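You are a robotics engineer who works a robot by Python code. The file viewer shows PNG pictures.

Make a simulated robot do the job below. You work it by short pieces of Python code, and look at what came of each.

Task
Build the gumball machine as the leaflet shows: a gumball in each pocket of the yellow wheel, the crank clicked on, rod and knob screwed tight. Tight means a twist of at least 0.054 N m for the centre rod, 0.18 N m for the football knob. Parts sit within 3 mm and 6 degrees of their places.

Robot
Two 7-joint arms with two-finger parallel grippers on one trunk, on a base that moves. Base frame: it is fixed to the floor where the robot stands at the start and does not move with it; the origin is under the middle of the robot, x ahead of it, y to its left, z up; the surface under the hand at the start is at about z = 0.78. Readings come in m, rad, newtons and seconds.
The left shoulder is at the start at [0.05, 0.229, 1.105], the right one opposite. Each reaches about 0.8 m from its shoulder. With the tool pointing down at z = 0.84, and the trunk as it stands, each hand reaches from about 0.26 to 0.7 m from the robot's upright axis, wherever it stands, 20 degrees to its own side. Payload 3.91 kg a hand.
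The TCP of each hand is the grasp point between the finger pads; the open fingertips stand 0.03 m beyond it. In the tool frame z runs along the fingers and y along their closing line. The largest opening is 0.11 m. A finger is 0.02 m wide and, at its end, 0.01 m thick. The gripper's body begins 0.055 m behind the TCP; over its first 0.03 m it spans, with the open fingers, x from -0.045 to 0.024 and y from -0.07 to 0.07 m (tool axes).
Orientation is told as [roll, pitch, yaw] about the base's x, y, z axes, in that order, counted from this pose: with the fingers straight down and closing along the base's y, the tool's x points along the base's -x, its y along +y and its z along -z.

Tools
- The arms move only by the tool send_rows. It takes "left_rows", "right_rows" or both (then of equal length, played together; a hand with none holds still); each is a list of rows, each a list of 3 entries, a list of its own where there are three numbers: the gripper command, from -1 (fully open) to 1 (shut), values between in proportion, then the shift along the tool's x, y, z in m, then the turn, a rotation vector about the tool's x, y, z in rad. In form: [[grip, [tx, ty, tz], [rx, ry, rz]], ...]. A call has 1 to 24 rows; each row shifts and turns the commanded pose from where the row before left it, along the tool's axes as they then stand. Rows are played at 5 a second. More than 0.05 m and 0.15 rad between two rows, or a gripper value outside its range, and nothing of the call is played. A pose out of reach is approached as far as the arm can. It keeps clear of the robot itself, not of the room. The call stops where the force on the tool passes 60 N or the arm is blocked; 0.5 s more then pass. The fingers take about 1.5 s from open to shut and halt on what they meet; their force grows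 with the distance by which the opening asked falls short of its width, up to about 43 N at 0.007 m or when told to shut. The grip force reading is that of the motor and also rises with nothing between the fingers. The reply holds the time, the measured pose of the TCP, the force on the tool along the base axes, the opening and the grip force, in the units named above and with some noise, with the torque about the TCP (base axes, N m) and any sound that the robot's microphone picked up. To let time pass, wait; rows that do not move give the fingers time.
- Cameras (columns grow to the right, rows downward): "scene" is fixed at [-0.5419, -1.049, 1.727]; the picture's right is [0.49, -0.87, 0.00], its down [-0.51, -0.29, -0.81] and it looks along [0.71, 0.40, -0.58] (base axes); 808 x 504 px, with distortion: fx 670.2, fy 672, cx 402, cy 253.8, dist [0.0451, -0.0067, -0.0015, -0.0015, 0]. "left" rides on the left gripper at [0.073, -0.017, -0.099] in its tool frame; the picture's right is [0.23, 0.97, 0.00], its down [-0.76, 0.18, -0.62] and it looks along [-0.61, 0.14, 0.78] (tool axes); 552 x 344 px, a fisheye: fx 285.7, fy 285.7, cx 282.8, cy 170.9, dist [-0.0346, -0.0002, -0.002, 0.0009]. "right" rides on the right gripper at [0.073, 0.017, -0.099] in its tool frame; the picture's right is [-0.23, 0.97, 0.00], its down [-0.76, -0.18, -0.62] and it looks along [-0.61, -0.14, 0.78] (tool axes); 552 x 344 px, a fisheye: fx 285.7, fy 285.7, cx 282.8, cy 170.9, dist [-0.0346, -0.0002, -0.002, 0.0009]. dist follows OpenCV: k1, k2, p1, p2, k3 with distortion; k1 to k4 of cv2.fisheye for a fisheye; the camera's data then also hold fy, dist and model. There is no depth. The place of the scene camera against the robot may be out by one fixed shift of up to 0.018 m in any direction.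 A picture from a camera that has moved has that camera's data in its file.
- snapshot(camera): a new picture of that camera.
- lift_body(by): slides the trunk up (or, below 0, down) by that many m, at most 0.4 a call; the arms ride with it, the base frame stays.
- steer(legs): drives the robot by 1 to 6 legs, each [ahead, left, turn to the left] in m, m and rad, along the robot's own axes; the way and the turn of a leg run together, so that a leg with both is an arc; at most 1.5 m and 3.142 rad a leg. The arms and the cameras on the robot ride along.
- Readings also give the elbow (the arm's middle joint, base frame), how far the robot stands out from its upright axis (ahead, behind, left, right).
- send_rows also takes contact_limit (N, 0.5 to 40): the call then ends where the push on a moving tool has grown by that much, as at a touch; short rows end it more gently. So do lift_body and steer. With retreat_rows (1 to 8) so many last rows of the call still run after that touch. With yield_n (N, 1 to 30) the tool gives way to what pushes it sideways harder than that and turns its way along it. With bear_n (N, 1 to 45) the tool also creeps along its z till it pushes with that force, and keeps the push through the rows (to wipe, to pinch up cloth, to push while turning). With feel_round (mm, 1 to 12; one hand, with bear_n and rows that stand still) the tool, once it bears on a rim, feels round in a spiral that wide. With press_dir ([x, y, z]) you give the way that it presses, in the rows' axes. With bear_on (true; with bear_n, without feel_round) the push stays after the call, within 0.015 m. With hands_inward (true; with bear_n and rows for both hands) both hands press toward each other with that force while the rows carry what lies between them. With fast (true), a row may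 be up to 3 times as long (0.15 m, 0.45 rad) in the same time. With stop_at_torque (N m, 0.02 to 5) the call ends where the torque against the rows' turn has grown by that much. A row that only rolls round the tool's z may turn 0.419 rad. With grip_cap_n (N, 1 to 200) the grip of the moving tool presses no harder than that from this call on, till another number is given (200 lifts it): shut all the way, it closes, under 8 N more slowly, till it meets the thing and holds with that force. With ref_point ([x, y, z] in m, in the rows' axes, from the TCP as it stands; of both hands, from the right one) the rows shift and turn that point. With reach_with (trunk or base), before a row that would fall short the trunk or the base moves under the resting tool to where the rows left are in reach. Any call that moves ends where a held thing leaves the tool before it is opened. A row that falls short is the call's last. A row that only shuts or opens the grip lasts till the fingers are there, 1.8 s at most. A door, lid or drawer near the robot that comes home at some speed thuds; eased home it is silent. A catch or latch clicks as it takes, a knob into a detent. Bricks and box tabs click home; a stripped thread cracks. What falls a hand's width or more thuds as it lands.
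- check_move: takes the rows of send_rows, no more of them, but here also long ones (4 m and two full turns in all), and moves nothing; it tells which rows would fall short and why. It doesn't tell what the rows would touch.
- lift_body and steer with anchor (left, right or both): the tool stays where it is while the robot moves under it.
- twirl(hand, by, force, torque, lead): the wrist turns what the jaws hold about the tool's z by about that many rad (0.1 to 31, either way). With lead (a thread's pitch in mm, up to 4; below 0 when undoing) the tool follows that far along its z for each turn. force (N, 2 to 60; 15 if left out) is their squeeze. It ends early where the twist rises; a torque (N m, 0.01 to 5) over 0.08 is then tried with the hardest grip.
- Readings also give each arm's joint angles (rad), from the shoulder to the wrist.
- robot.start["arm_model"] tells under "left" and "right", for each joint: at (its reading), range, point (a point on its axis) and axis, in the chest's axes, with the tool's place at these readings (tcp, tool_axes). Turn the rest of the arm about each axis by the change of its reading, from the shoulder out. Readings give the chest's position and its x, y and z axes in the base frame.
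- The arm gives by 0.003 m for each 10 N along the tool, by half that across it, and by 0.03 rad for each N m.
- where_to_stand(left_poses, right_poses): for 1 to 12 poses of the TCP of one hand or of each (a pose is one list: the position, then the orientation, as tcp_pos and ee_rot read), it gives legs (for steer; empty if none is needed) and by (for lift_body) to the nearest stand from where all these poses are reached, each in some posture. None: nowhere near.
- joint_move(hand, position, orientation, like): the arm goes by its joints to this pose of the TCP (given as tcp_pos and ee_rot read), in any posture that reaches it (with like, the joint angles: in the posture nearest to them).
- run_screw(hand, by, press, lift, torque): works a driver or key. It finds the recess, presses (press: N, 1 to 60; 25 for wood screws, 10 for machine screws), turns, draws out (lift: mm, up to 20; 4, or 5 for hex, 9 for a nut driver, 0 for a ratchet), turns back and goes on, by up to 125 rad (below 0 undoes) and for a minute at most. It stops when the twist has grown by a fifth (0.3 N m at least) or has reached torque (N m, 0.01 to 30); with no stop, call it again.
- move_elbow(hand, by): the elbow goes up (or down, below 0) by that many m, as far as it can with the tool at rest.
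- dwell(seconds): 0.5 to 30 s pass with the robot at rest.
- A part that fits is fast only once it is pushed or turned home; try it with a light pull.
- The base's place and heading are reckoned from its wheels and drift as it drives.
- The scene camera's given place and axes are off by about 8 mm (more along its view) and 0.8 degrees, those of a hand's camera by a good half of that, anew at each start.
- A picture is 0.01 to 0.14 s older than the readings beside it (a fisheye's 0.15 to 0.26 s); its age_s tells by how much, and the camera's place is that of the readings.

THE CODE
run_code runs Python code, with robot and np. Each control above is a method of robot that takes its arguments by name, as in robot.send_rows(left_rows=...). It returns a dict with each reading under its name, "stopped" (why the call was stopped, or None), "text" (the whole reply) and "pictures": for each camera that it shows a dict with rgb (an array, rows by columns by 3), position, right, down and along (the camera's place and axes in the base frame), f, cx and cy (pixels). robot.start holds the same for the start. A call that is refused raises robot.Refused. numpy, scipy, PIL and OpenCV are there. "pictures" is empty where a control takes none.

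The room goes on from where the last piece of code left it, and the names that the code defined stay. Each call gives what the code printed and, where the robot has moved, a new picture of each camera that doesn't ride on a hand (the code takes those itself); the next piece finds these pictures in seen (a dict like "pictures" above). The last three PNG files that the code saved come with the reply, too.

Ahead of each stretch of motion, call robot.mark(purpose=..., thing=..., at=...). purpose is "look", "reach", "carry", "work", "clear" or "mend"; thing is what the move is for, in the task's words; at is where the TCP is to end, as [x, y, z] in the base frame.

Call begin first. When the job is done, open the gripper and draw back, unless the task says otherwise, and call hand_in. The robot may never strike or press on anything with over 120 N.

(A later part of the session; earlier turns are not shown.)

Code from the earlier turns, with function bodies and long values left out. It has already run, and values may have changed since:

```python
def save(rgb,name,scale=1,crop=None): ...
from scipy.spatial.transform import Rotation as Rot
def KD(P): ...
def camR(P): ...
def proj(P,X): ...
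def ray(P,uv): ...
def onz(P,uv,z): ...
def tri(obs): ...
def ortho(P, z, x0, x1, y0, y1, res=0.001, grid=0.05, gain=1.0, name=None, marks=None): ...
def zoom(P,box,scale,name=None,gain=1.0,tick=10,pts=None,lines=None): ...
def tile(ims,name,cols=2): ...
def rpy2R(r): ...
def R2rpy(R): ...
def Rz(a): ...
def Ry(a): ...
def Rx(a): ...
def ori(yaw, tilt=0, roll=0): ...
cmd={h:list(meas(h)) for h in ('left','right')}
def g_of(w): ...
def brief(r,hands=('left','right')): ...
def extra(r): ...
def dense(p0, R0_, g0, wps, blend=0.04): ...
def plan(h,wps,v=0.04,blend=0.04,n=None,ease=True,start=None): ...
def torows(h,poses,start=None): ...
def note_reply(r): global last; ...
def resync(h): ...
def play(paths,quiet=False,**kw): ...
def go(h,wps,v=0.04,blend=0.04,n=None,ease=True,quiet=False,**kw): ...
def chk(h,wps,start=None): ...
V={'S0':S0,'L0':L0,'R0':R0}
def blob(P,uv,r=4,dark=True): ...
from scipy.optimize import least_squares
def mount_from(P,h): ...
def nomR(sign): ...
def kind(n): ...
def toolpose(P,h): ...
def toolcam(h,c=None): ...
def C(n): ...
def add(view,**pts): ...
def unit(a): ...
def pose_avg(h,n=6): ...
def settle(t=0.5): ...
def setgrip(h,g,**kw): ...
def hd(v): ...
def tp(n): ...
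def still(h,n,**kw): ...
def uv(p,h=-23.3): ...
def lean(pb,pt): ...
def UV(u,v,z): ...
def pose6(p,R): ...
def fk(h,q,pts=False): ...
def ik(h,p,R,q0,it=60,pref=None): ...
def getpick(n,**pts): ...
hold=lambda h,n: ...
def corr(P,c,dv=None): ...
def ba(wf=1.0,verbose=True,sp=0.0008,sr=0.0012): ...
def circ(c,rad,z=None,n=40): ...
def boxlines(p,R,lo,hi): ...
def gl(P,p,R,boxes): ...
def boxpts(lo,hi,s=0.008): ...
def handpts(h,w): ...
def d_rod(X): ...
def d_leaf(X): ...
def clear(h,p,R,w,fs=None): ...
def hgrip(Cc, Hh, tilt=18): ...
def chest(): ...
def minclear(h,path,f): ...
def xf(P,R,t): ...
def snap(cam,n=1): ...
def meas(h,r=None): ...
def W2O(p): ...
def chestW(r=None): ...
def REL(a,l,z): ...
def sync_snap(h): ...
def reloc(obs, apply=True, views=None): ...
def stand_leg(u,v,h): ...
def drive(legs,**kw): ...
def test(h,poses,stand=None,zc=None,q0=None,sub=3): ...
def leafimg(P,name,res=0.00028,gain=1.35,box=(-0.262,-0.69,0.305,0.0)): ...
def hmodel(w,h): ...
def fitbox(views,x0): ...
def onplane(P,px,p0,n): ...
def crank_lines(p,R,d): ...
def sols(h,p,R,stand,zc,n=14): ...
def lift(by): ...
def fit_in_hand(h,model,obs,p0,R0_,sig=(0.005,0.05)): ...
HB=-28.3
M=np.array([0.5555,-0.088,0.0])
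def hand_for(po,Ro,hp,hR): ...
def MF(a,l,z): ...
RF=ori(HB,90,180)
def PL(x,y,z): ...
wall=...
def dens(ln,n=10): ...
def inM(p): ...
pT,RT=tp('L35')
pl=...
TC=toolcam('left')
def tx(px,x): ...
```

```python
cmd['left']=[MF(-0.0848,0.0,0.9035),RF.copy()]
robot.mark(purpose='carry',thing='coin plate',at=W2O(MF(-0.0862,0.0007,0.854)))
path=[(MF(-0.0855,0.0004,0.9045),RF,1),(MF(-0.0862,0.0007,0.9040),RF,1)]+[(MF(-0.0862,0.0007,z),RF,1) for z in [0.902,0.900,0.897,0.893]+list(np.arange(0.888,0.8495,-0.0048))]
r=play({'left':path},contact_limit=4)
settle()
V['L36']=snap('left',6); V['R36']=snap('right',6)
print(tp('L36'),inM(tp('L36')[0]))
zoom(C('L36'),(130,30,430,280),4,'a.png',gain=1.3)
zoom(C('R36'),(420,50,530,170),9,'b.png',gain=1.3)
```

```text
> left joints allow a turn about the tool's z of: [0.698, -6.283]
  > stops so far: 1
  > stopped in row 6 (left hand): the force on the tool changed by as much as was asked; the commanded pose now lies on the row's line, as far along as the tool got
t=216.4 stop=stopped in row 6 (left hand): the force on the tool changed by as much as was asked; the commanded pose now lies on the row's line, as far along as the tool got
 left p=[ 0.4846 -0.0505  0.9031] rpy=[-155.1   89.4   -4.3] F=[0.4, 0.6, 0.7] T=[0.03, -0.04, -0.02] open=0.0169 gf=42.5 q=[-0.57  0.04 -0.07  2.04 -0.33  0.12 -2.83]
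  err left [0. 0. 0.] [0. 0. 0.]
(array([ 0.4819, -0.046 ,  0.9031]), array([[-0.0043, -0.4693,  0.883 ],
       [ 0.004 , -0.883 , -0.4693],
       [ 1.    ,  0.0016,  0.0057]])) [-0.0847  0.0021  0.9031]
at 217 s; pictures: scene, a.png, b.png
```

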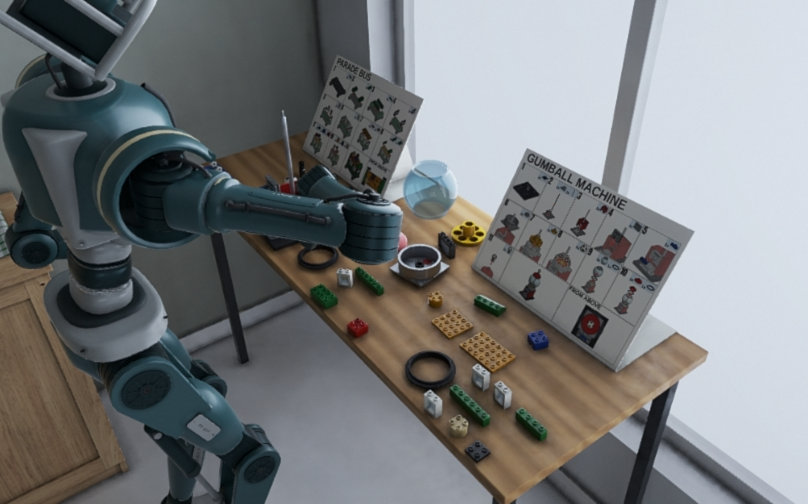

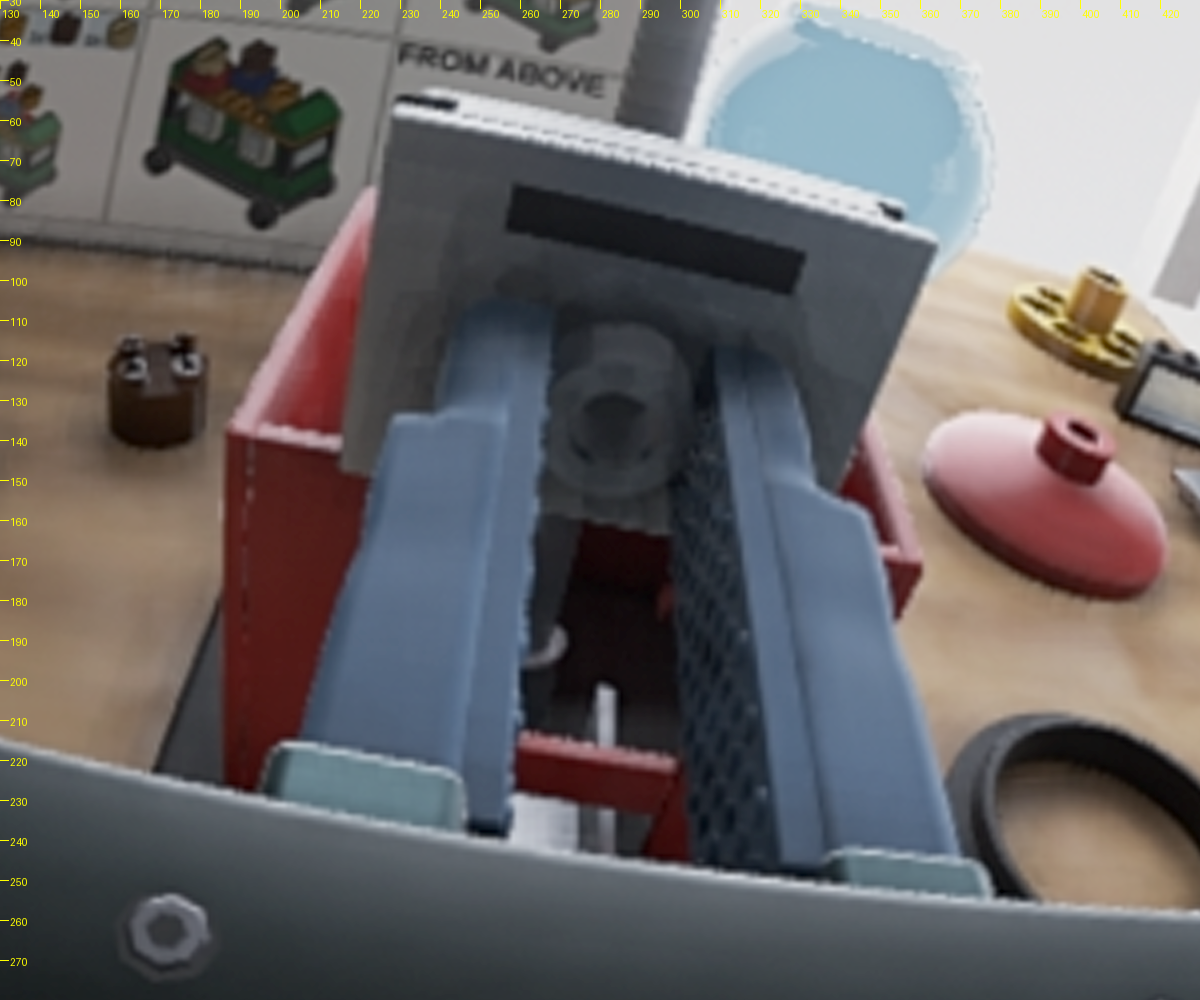

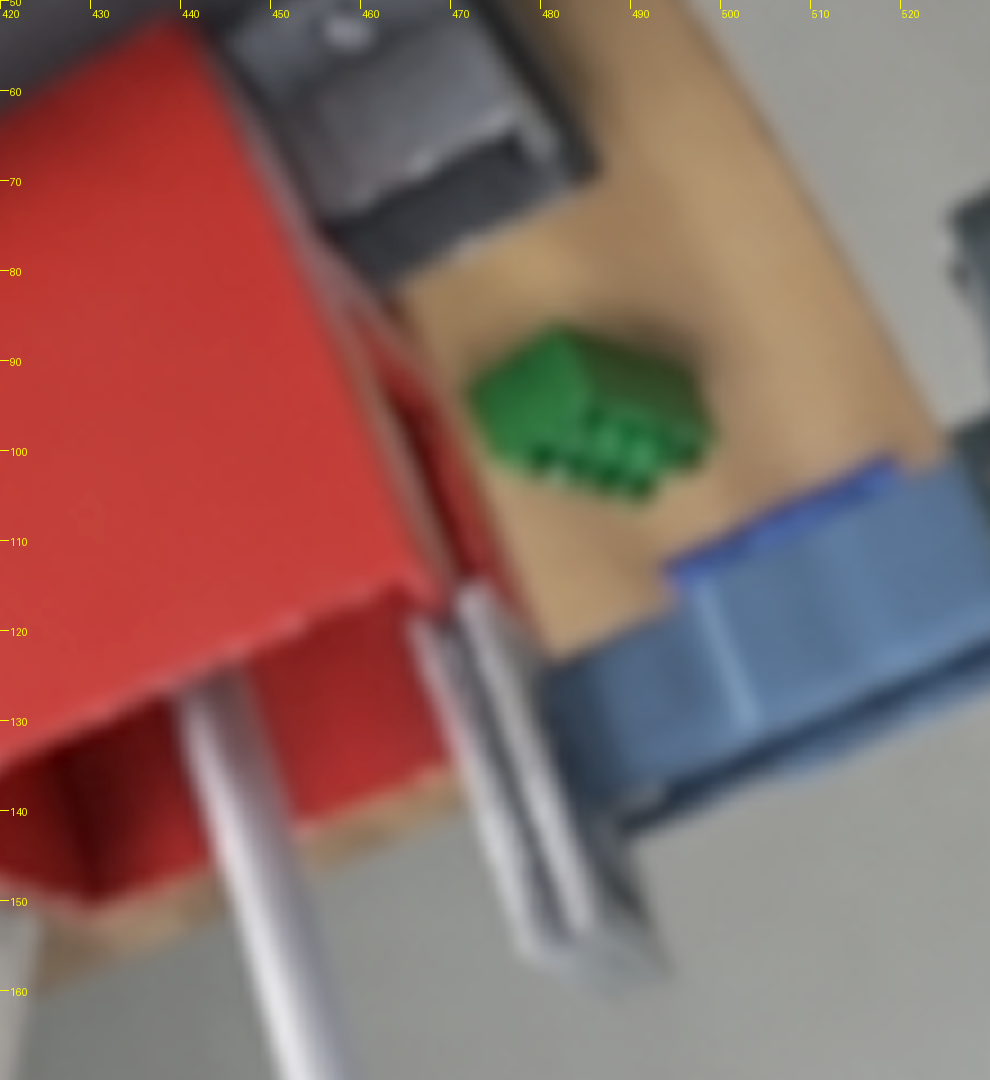

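```python
robot.mark(purpose='work',thing='coin plate',at=W2O(MF(-0.0855,0.0007,0.854)))
r=still('left',4,bear_n=8,feel_round=3,press_dir=[-1,0,0])
print(r['text'][-900:])
settle()
V['L37']=snap('left',6); V['R37']=snap('right',6)
print(tp('L37'),inM(tp('L37')[0]))
zoom(C('L37'),(130,10,430,260),4,'a.png',gain=1.3)
zoom(C('R37'),(400,30,530,170),7,'b.png',gain=1.3)
```

```text
> left joints allow a turn about the tool's z of: [0.524, -6.283]
  > the left tool went since the first touch: [-0.0011, -0.0002, -0.0084]
  > stops so far: 1
  > stopped in row 4 (left hand): it sank and bears again, or is held from two sides; the commanded pose is now the measured one
t=222.0 stop=stopped in row 4 (left hand): it sank and bears again, or is held from two sides; the commanded pose is now the measured one
 left p=[ 0.4835 -0.0513  0.8951] rpy=[-160.2   87.4  -11.6] F=[-0.8, -0.7, 0.6] T=[0.06, -0.02, 0.01] open=0.0165 gf=43.1 q=[-0.56  0.06 -0.07  1.98 -0.33  0.21 -2.81]
0.1824, 0.9528]
right_tcp_pos: [0.3891, -0.3525, 0.9623]
right_ee_rot: [0.002, -0.613, 0.305]
right_wrist_force: [-0.3, -1.4, 0.0]
right_mean force: [0.03, 0.02, -0.07]
right_wrist_torque: [0.03, 0.01, -0.03]
right_opening: 0.0166
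right_grip_force: 24.4
right_joint angles: [1.471, 0.949, -1.871, 2.257, -2.344, 0.867, -2.253]
right_elbow: [0.1052, -0.6097, 1.2004]
left joints allow a turn about the tool's z of: [0.524, -6.283]
the left tool went since the first touch: [-0.0011, -0.0002, -0.0084]
trunk travel left (down, up): [-0.444, 0.059]
robot x, y, heading: [0.0575, -0.0872, -0.39]
stands out: [0.44, 0.295, 0.295, 0.535]
chest position: [0.057, -0.0833, 1.2245]
chest axes: [[0.9251, -0.3797, 0.0002], [0.3797, 0.9251, 0.0001], [-0.0002, 0.0, 1.0]]
stops so far: 1
stopped in row 4 (left hand): it sank and bears again, or is held from two sides; the commanded pose is now the measured one
(array([ 0.4809, -0.0464,  0.8941]), array([[-0.0465, -0.5033,  0.8629],
       [ 0.0074, -0.864 , -0.5035],
       [ 0.9989, -0.017 ,  0.0439]])) [-0.0854  0.0012  0.8941]
at 223 s; pictures: scene, a.png, b.png
```

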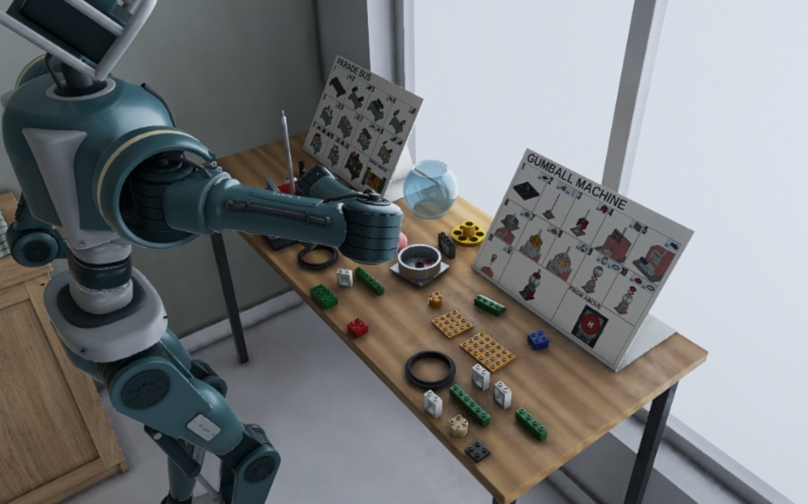

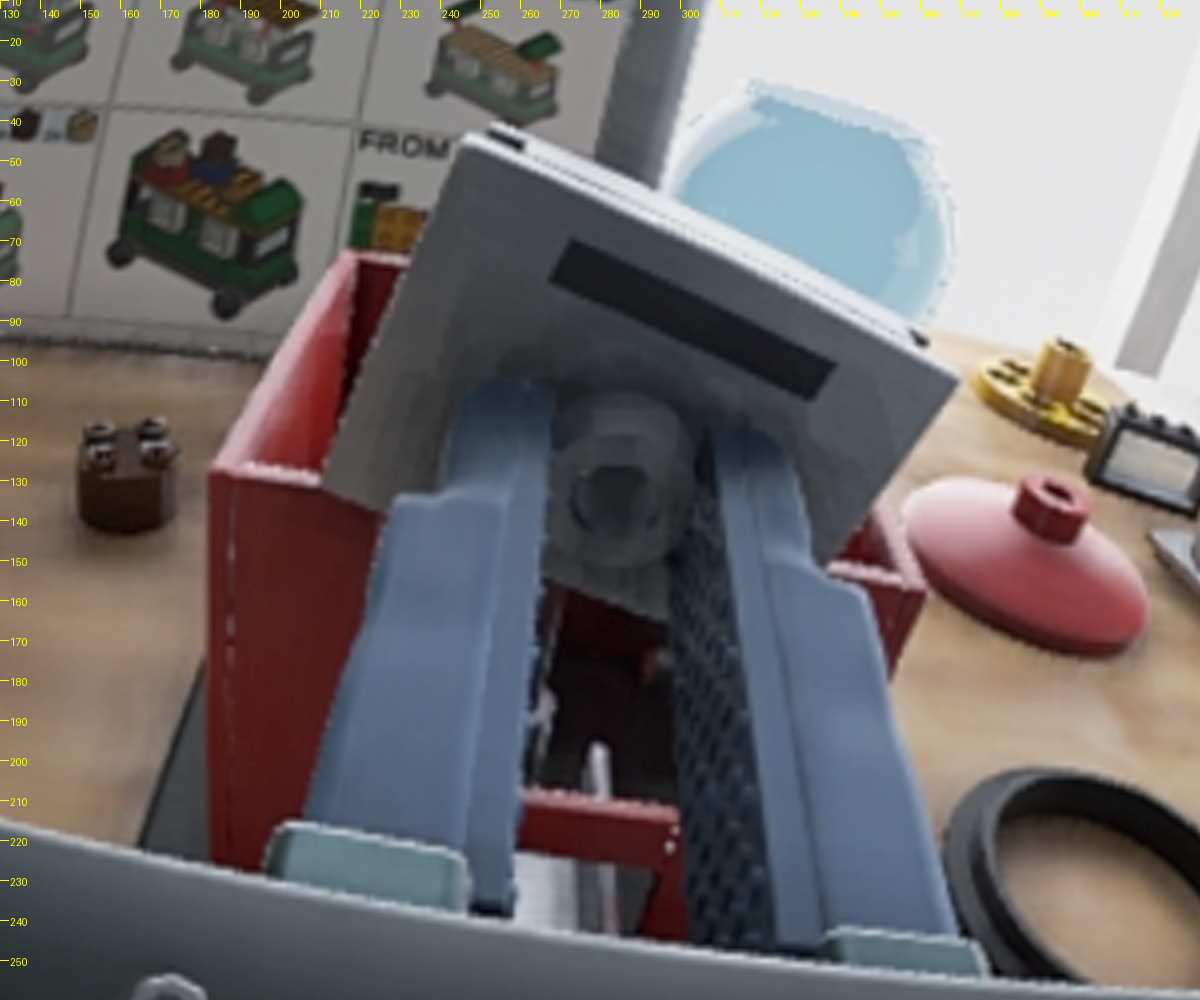

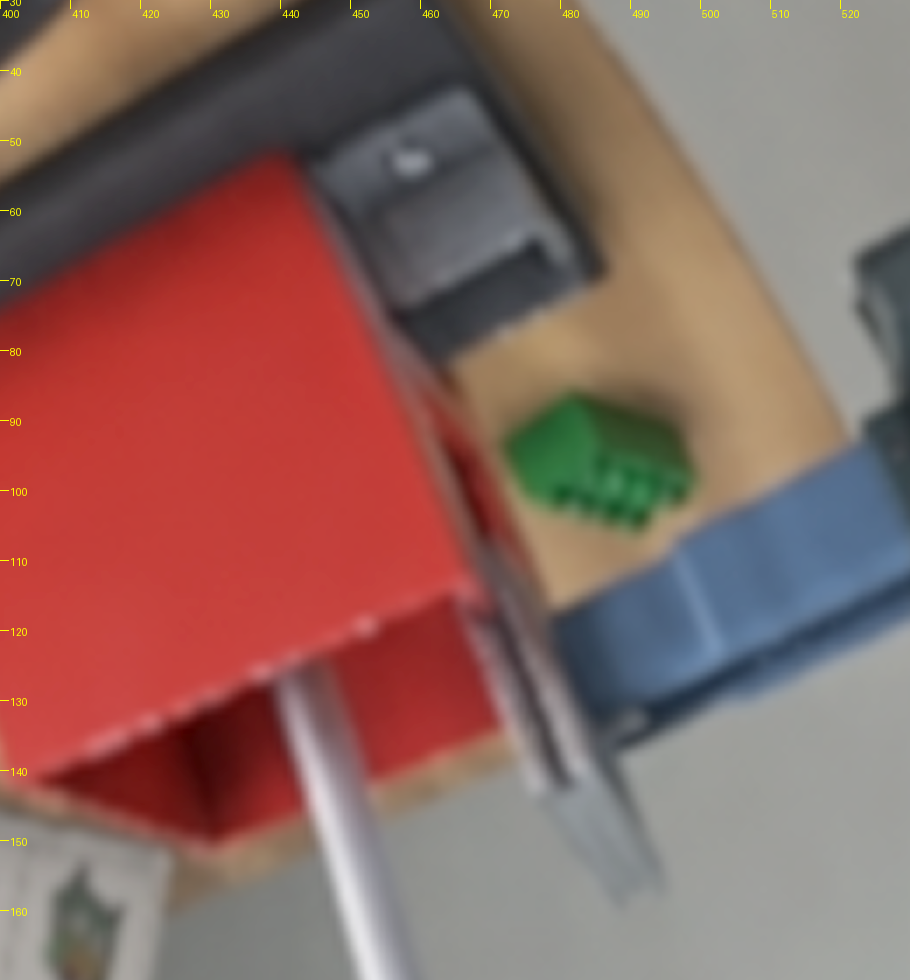

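```python
P=C('L37')
tile([zoom(P,(175,112,235,152),15,gain=1.6,tick=5),zoom(P,(230,30,290,70),15,gain=1.0,tick=5),zoom(P,(320,80,380,120),15,gain=1.0,tick=5),zoom(P,(315,130,375,170),15,gain=1.5,tick=5),zoom(P,(255,140,315,180),15,gain=2.0,tick=5),zoom(P,(255,195,315,235),15,gain=1.8,tick=5)],'a.png')
```

```text
at 223 s; pictures: a.png
```

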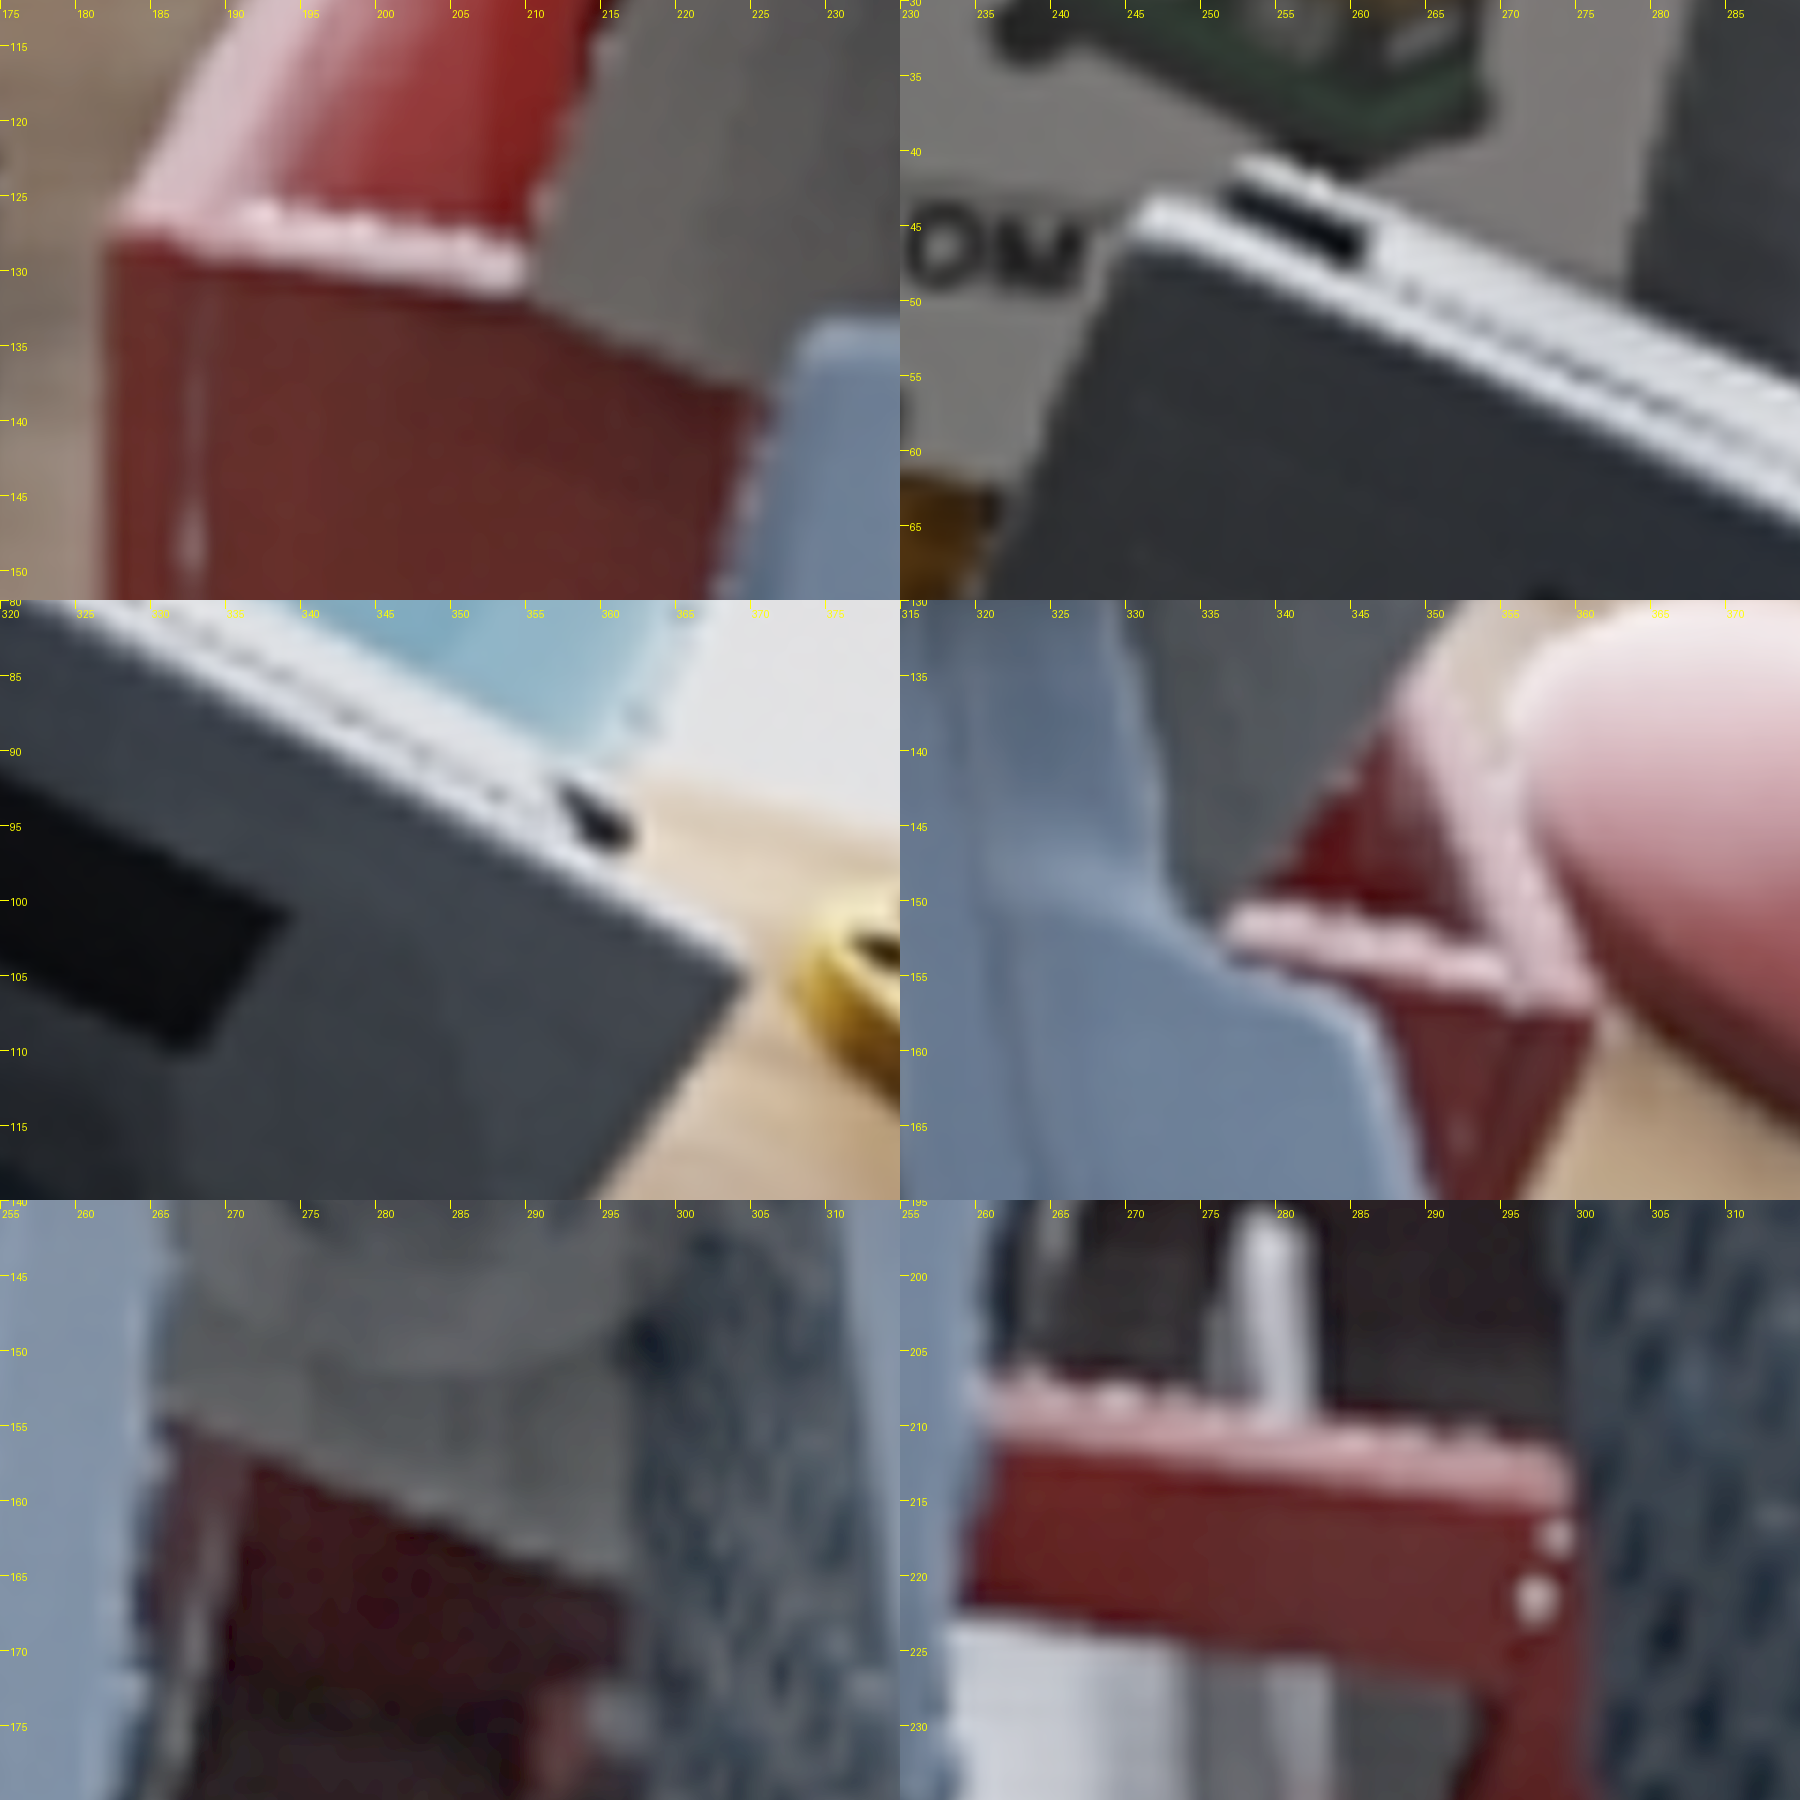

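```python
def tz(px,z): return onplane(TC,px,np.array([0,0,z]),np.array([0,0,1.]))
for z in (0.031,0.0318):
    A=tz([(228.7,58.8),(364,90.7),(214,147.8),(275,160.3),(295,163.7),(341,149.5)],z); B=tz([(245,46),(370,105),(209.5,131.8),(266,154.5),(296,165.7),(338,149.3)],z)
    print(np.round(A*1000,1)); print(np.round(B*1000,1))
    for Q in (A,B):
        print('top ang',np.degrees(np.arctan2(-(Q[1]-Q[0])[0],(Q[1]-Q[0])[1])),'w',np.linalg.norm(Q[1]-Q[0]),'left ang',np.degrees(np.arctan2((Q[0]-Q[2])[1],(Q[0]-Q[2])[0])),'h',np.linalg.norm(Q[0]-Q[2]),'bot ang',np.degrees(np.arctan2(-(Q[4]-Q[2])[0],(Q[4]-Q[2])[1])))
for n,pts in (('L35',[(183,138.8),(358,173),(218.5,77)]),('L36',[(187,138),(360.5,171)]),('L37',[(182,128),(361.3,157.8),(215.5,72.5)])):
    print(n,[np.round(inM(p)*1000,1) for p in onz(C(n),pts,0.8835)])
print([np.round(inM(p)*1000,1) for p in onz(C('L37'),[(299.5,216),(262,211.3)],0.833)],[np.round(inM(p)*1000,1) for p in onz(C('L35'),[(295.6,225),(265,220)],0.833)])
```

```text
[[ 28.4 -30.8  31. ]
 [ 28.3  31.   31. ]
 [-19.3 -31.8  31. ]
 [-20.    0.3  31. ]
 [-19.7  10.9  31. ]
 [ -5.4  31.4  31. ]]
[[ 35.4 -24.9  31. ]
 [ 22.2  36.5  31. ]
 [-10.3 -35.   31. ]
 [-17.4  -4.9  31. ]
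 [-20.8  11.8  31. ]
 [ -5.6  29.9  31. ]]
top ang 0.15983133343117809 w 0.06176972216779112 left ang 1.2076915313642598 h 0.0477609882836985 bot ang 0.46899210600084845
top ang 12.134404862839968 w 0.0628057661108096 left ang 12.414756853384596 h 0.04677426650289238 bot ang 12.750117514311425
[[ 28.2 -30.9  31.8]
 [ 28.   31.3  31.8]
 [-19.9 -31.9  31.8]
 [-20.5   0.4  31.8]
 [-20.3  11.1  31.8]
 [ -5.8  31.8  31.8]]
[[ 35.2 -25.   31.8]
 [ 21.9  36.9  31.8]
 [-10.8 -35.1  31.8]
 [-18.   -4.8  31.8]
 [-21.4  12.   31.8]
 [ -6.1  30.2  31.8]]
top ang 0.15983133343117858 w 0.06218950604221844 left ang 1.2076915313642638 h 0.04808556951872084 bot ang 0.46899210600083374
top ang 12.134404862839975 w 0.0632325908869152 left ang 12.414756853384597 h 0.047092142027129705 bot ang 12.75011751431144
L35 [array([-49.5,  50.1, 883.5]), array([-49.5, -48. , 883.5]), array([ 48.3,  50.9, 883.5])]
L36 [array([-49. ,  50. , 883.5]), array([-47.8, -47.8, 883.5])]
L37 [array([-48.9,  50.5, 883.5]), array([-49.3, -47. , 883.5]), array([ 48.9,  49.7, 883.5])]
[array([-48.5, -24.4, 833. ]), array([-48.5,  -0.3, 833. ])] [array([-49.3, -24.9, 833. ]), array([-49.3,  -4.4, 833. ])]
at 223 s; pictures: none, as the robot has not moved
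```

```python
from scipy.ndimage import map_coordinates
def lin(P): return (P['rgb'].astype(float)/255)**2.2
def edgepts(P,cam,segs,p,R,n=8,rng=2.5,img=None):
    im=lin(P) if img is None else img; out=[]
    for (a,b) in segs:
        a=np.array(a);b=np.array(b)
        for t in np.linspace(0,1,n):
            X=a+(b-a)*t; q=proj(cam,[p+R@X,p+R@(X+(b-a)*0.01)]); d=q[1]-q[0]; d/=np.linalg.norm(d); nn=np.array([-d[1],d[0]])
            s=np.arange(-rng,rng+0.01,0.25); prof=0
            for o in (-1,0,1):
                xy=q[0]+np.outer(s,nn)+o*d
                prof=prof+np.stack([map_coordinates(im[...,c],[xy[:,1],xy[:,0]],order=1) for c in range(3)],1)
            g=np.linalg.norm(np.diff(prof**(1/2.2),axis=0),axis=1); sm=(s[1:]+s[:-1])/2
            k=np.argmax(np.convolve(g,[1,2,3,2,1],'same')); w=g*(abs(sm-sm[k])<1.1); w=np.maximum(w-0.3*w.max(),0)
            out.append((X,q[0]+nn*(w@sm/w.sum()),nn))
    return out
def edgefit(P,cam,segs,p,R,it=3,sig=(0.01,0.1),**kw):
    for i in range(it):
        E=edgepts(P,cam,segs,p,R,**kw); X=np.array([e[0] for e in E]); Q=np.array([e[1] for e in E]); N=np.array([e[2] for e in E])
        def f(x):
            Rn=Rot.from_rotvec(x[3:]).as_matrix()@R
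            return np.r_[((proj(cam,p+x[:3]+X@Rn.T)-Q)*N).sum(1)/0.3,x[:3]/sig[0],x[3:]/sig[1]]
        s=least_squares(f,np.zeros(6),x_scale=0.001,loss='soft_l1'); p=p+s.x[:3]; R=Rot.from_rotvec(s.x[3:]).as_matrix()@R
    return p,R,np.round(np.sqrt(np.mean(s.fun[:-6]**2))*0.3,2)
print(np.round(tz([(258.5,76.2),(331,93.3),(327.7,104),(256.5,87.5)],0.031)*1000,1))
mm=lambda *a: np.array(a)/1000
segs=[(mm(28.3,-28,0),mm(28.3,28,0)),(mm(25,-30.9,0),mm(-15,-31.6,0)),(mm(25,31,0),mm(-3,31.3,0)),(mm(-19.3,-3,0),mm(-19.3,10,0)),(mm(-19.3,-30.5,0),mm(-19.3,-28.5,0)),
      (mm(21.3,-14,0),mm(21.3,15,0)),(mm(16.2,-14,0),mm(16.2,15,0))]
for n,ang in (('L34',0),('L35',0),('L36',0),('L37',12)):
    p,R,e=edgefit(V[n],TC,segs,mm(0 if ang==0 else 1.2,0,31),Rz(ang)); print(n,np.round(p*1000,1),np.round(np.degrees(Rot.from_matrix(R).as_rotvec()),2),e)
    if n=='L35': p35,R35=p,R
p37,R37=p,R
zoom(V['L37'],(190,30,390,190),6,'a.png',gain=1.4,lines=[proj(TC,[p+R@a,p+R@b]) for a,b in segs])
```

```text
[[ 22.9 -16.6  31. ]
 [ 22.7  16.6  31. ]
 [ 17.1  16.8  31. ]
 [ 17.4 -16.4  31. ]]
L34 [ 1.7 -1.  28.8] [-1.88 -1.84 -0.03] 1.1
L35 [ 1.7 -0.8 28.9] [-2.03 -2.18 -0.31] 0.99
L36 [ 1.1 -0.3 30.1] [-1.45 -3.16  0.06] 0.9
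L37 [ 2.9 -0.4 29.4] [-0.15 -1.38 12.81] 0.92
at 223 s; pictures: a.png
```

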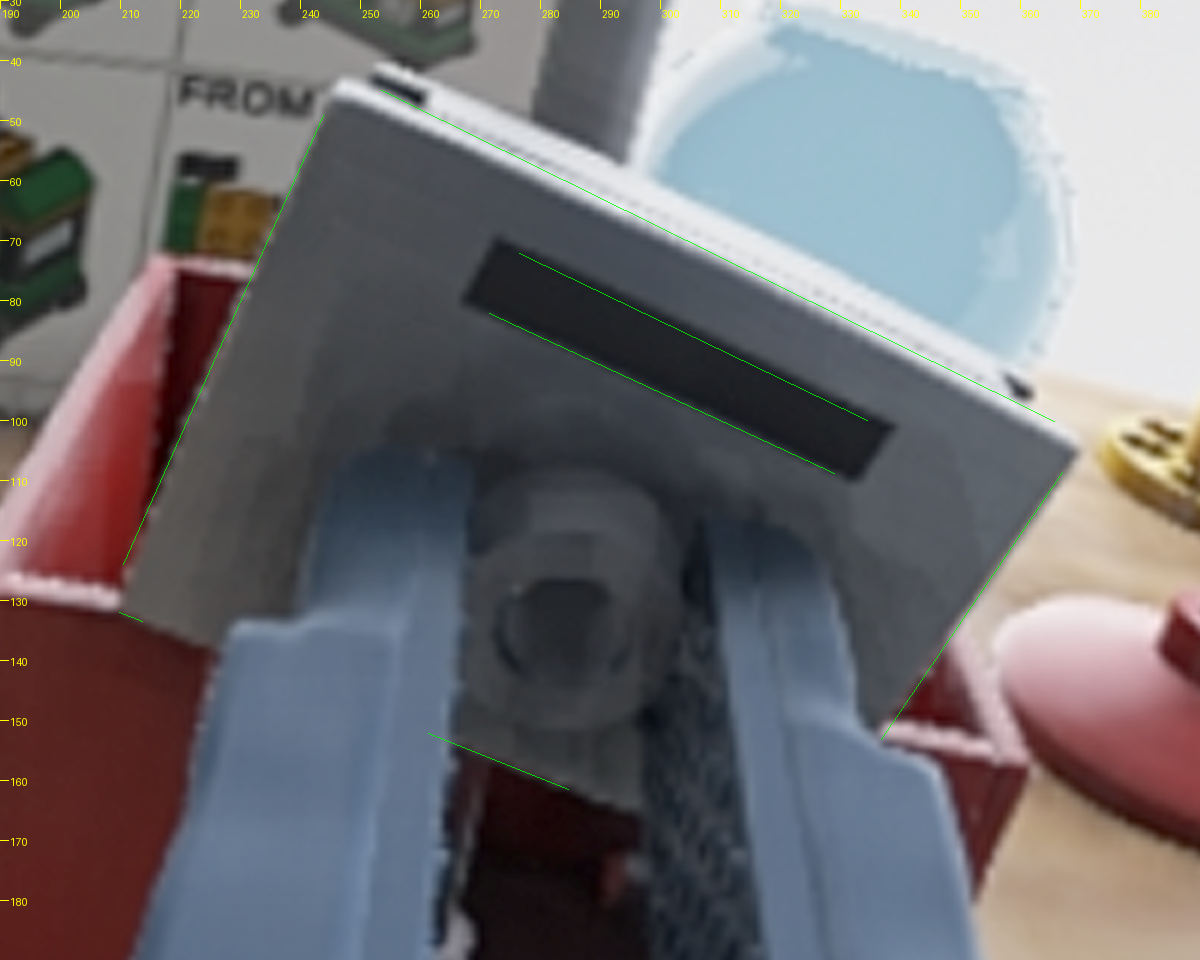

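```python
segs=[(mm(28.3,-28,0),mm(28.2,28,0)),(mm(25,-30.9,0),mm(-15,-31.6,0)),(mm(25,31,0),mm(-2,31.3,0)),(mm(-19.8,0,0),mm(-19.7,7,0)),(mm(-19.3,-30.5,0),mm(-19.3,-28.5,0)),
      (mm(22.9,-14,0),mm(22.7,15,0)),(mm(17.4,-14,0),mm(17.1,15,0)),(mm(21.7,-16.6,0),mm(18.4,-16.4,0)),(mm(21.7,16.6,0),mm(18.4,16.8,0))]
for n,ang in (('L34',0),('L35',0),('L36',0),('L37',12.3)):
    p,R,e=edgefit(V[n],TC,segs,mm(0 if ang==0 else 1.2,0,31),Rz(ang),rng=1.75,it=4); print(n,np.round(p*1000,1),np.round(np.degrees(Rot.from_matrix(R).as_rotvec()),2),e)
    if n=='L35': p35,R35=p,R
p37,R37=p,R
zoom(V['L37'],(190,30,390,190),6,'a.png',gain=1.4,lines=[proj(TC,[p+R@a,p+R@b]) for a,b in segs])
```

```text
L34 [ 0.6 -0.3 29.9] [0.86 0.99 0.98] 0.3
L35 [ 0.8 -0.4 29.7] [1.15 1.34 0.74] 0.4
L36 [ 0.5 -0.2 30.2] [0.05 0.7  0.21] 0.23
L37 [ 2.1 -0.5 29.9] [ 0.71  2.25 12.91] 0.32
at 223 s; pictures: a.png
```

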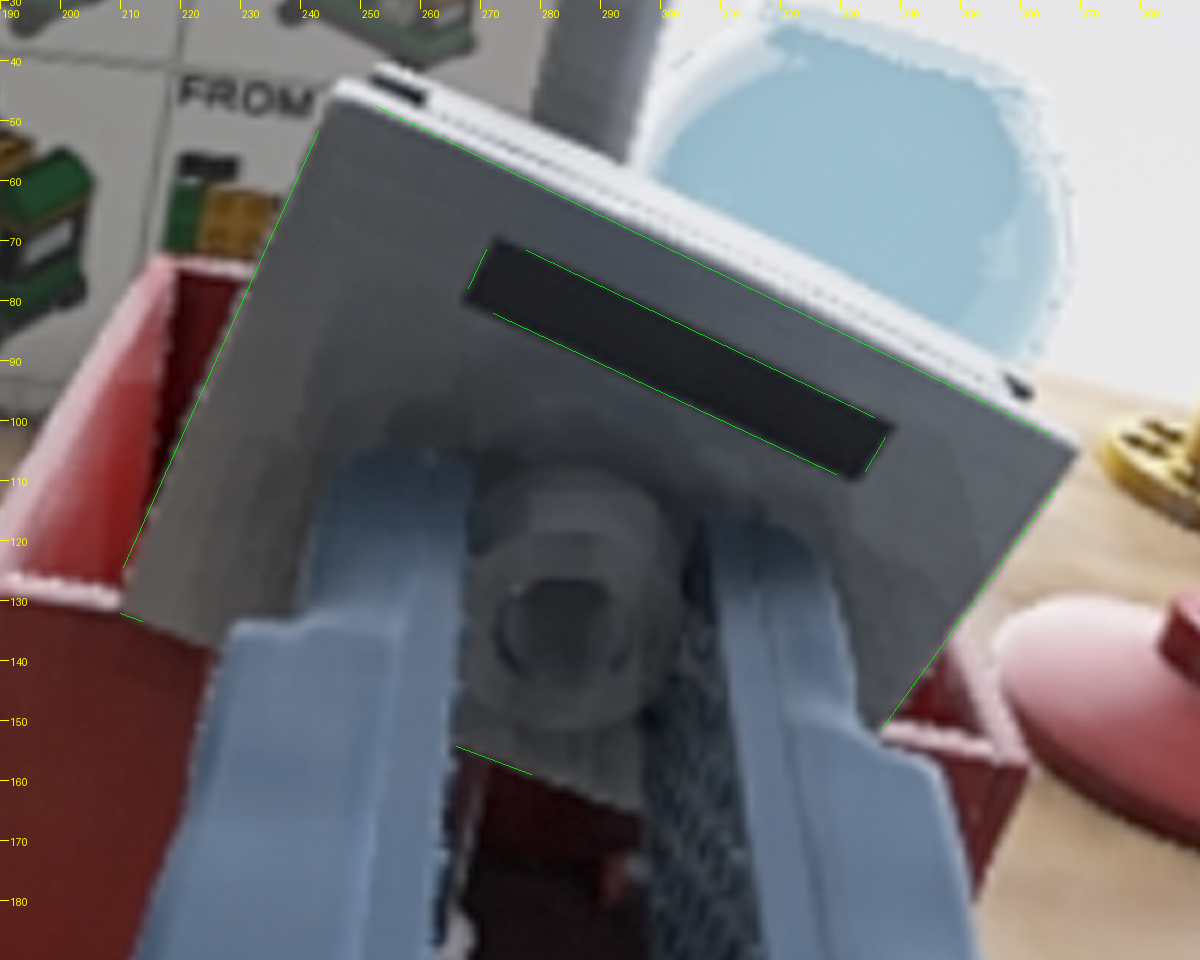

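```python
hp=mm(1.5,-0.2,31); hR=Ry(0.6)@Rz(12.3)
pT,RT=tp('L37'); po=pT+RT@hp; Ro=RT@hR
WB={'BL':mm(-19.7,-25.5,6.5),'BR':mm(-19.7,24.9,6.5),'TR':mm(28.3,25.2,6.5)}
def show(po,Ro):
    W={k:inM(po+Ro@v) for k,v in WB.items()}
    t=(0.8835-W['BR'][2])/(W['TR'][2]-W['BR'][2]); print({k:np.round(v*1000,1) for k,v in W.items()},'right side at wall top',np.round((W['BR']+t*(W['TR']-W['BR']))*1000,1))
show(po,Ro)
for n in ('L34','L35','L36'):
    a,b=tp(n); show(a+b@mm(0,0,31),b)
print(inM(meas('left')[0]),inM(cmd['left'][0]),np.degrees(Rot.from_matrix(RF.T@RT).as_rotvec()),np.degrees(Rot.from_matrix(RF.T@meas('left')[1]).as_rotvec()))
```

```text
{'BL': array([-46.3,  29.4, 884.1]), 'BR': array([-47.4, -19.6, 872.5]), 'TR': array([-50.3, -30.9, 919.1])} right side at wall top [-48.1 -22.3 883.5]
{'BL': array([-45.8,  25.9, 892.3]), 'BR': array([-45.9, -24.5, 892.3]), 'TR': array([-46.2, -24.8, 940.3])} right side at wall top [-45.9 -24.4 883.5]
{'BL': array([-47.3,  25.8, 884.2]), 'BR': array([-46.9, -24.6, 884.2]), 'TR': array([-47.4, -24.9, 932.2])} right side at wall top [-46.9 -24.6 883.5]
{'BL': array([-47.2,  27.8, 883.6]), 'BR': array([-47. , -22.6, 883.6]), 'TR': array([-47.2, -22.9, 931.6])} right side at wall top [-47.  -22.6 883.5]
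[-0.0859  0.0004  0.8951] [-0.0854  0.0017  0.9031] [-1.9426  2.5328  0.9334] [-1.9827  2.4865  0.8386]
at 223 s; pictures: none, as the robot has not moved
```

```python
def plate_pose(phi,zBL,lR,a=-0.04725):
    Ro=RF@Rz(phi); po=MF(0,0,0.9)
    W={k:inM(po+Ro@v) for k,v in WB.items()}
    dz=zBL-W['BL'][2]
    t=np.clip((0.8835-W['BR'][2]-dz)/(W['TR'][2]-W['BR'][2]),0,1); S=W['BR']+t*(W['TR']-W['BR'])
    po=MF(a-S[0],lR-S[1],0.9+dz)
    return hand_for(po,Ro,hp,hR)
cmd['left']=[pT.copy(),RT.copy()]
p1,R1=plate_pose(4,0.8848,-0.0248)
robot.mark(purpose='mend',thing='coin plate',at=W2O(p1))
pm,Rm=plate_pose(9,0.8848,-0.0236)
r=go('left',[(pm,Rm,1),(p1,R1,1)],n=5,contact_limit=3)
settle()
V['L38']=snap('left',6); V['R38']=snap('right',6)
a,b=tp('L38'); show(a+b@hp,b@hR); print(np.degrees(Rot.from_matrix(RF.T@b@hR).as_rotvec()))
print([np.round(inM(p)*1000,1) for p in [p1,a]])
zoom(C('L38'),(130,10,430,260),4,'a.png',gain=1.3)
zoom(C('R38'),(400,30,530,170),7,'b.png',gain=1.3)
```

```text
> left joints allow a turn about the tool's z of: [0.873, -6.283]
  > stops so far: 1
t=223.8 stop=None
 left p=[ 0.4828 -0.0531  0.9006] rpy=[  85.5   81.5 -123.9] F=[0.3, 0.2, -1.1] T=[0.02, 0.04, 0.03] open=0.0165 gf=43.2 q=[-0.57  0.05 -0.09  2.05 -0.27  0.09 -2.73]
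  err left [-0.7  0.5 -0.9] [-0.14  0.15 -0.04]
{'BL': array([-47.6,  24.6, 884. ]), 'BR': array([-47.6, -25.7, 880.8]), 'TR': array([-47.6, -29.1, 928.7])} right side at wall top [-47.6 -25.9 883.5]
[-0.0013 -0.059   3.676 ]
[array([-84.8,  -1.5, 901.5]), array([-85.1,  -2.5, 901. ])]
at 224 s; pictures: scene, a.png, b.png
```

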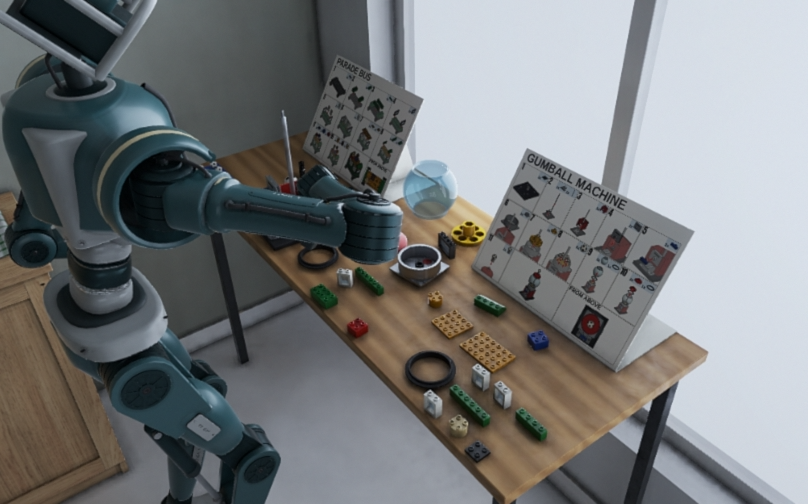

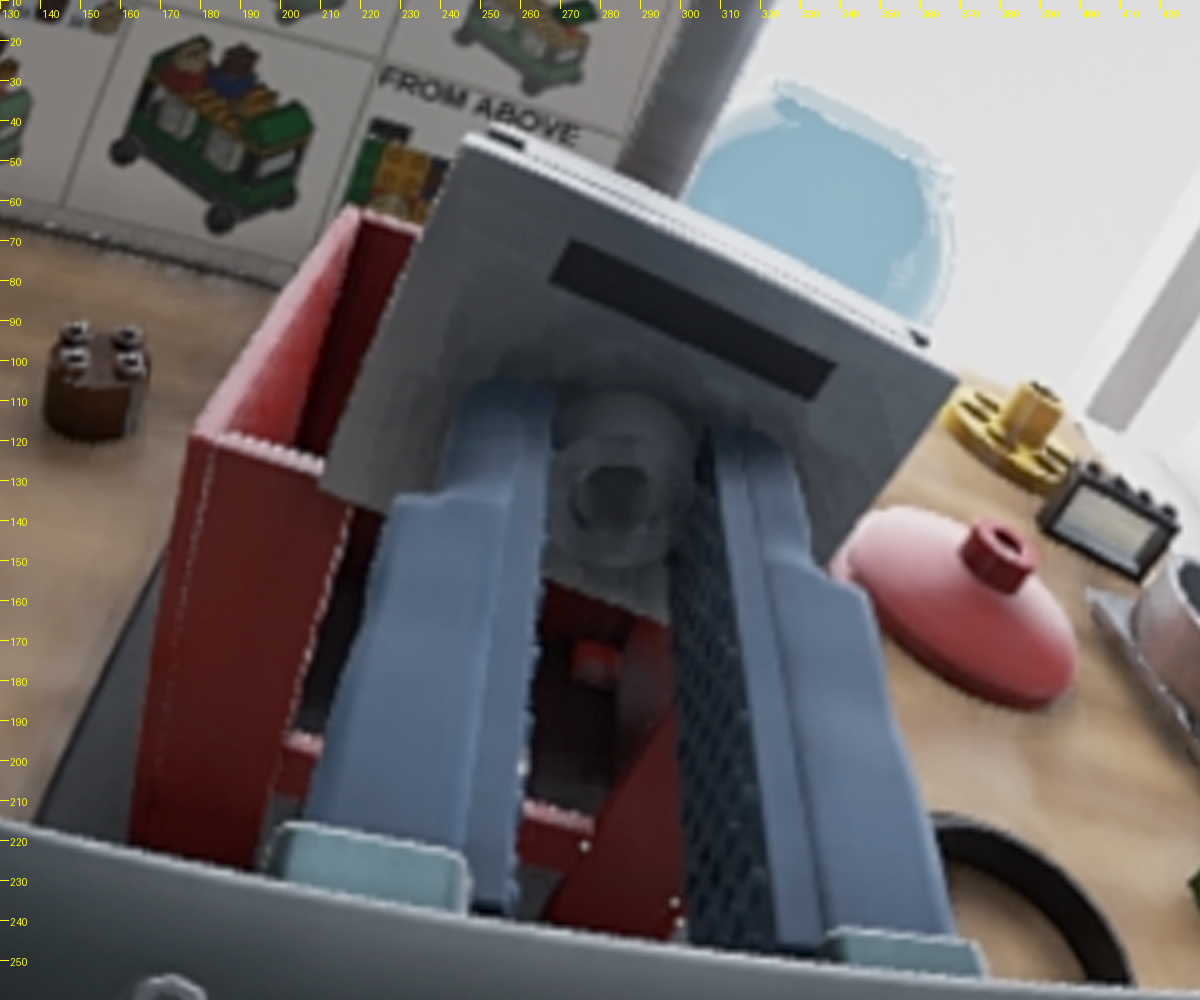

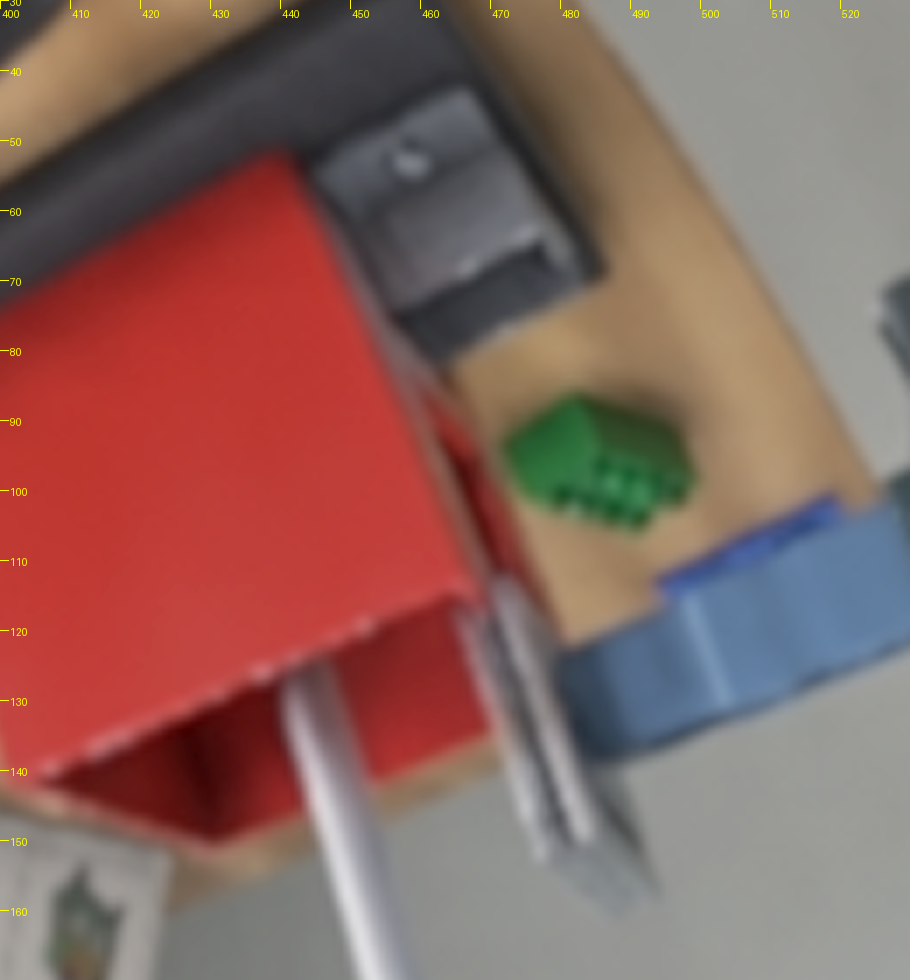

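```python
pe,Re=plate_pose(0,0.831,-0.0240)
robot.mark(purpose='carry',thing='coin plate',at=W2O(pe))
steps=[(3.5,0.8825,-0.0248),(2.6,0.880,-0.0247),(1.5,0.8765,-0.0244),(0.5,0.872,-0.0242),(0.2,0.8675,-0.024)]+[(0.2,z,-0.024) for z in np.arange(0.863,0.830,-0.0045)]
path=[plate_pose(*s)+(1,) for s in steps]
r=play({'left':path},contact_limit=3)
settle()
V['L39']=snap('left',6); V['R39']=snap('right',6)
a,b=tp('L39'); show(a+b@hp,b@hR); print(np.degrees(Rot.from_matrix(RF.T@b@hR).as_rotvec()))
zoom(C('L39'),(130,10,430,260),4,'a.png',gain=1.3)
zoom(C('R39'),(400,30,530,170),7,'b.png',gain=1.3)
```

```text
> left joints allow a turn about the tool's z of: [0.524, -6.283]
  > stops so far: 1
  > stopped in row 13 (left hand): the force on the tool changed by as much as was asked; the commanded pose now lies on the row's line, as far along as the tool got
t=227.8 stop=stopped in row 13 (left hand): the force on the tool changed by as much as was asked; the commanded pose now lies on the row's line, as far along as the tool got
 left p=[ 0.4841 -0.0515  0.8524] rpy=[  88.2   77.6 -121.5] F=[0.8, -0.1, 0.8] T=[-0.06, 0.0, 0.0] open=0.0165 gf=42.7 q=[-0.54  0.02 -0.06  1.86 -0.26  0.25 -2.69]
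  err left [0. 0. 0.] [0. 0. 0.]
{'BL': array([-48.9,  26.4, 834.5]), 'BR': array([-49. , -24. , 834.4]), 'TR': array([-49.2, -24.3, 882.4])} right side at wall top [-49.2 -24.4 883.5]
[-0.1223  0.2043  0.051 ]
at 228 s; pictures: scene, a.png, b.png
```

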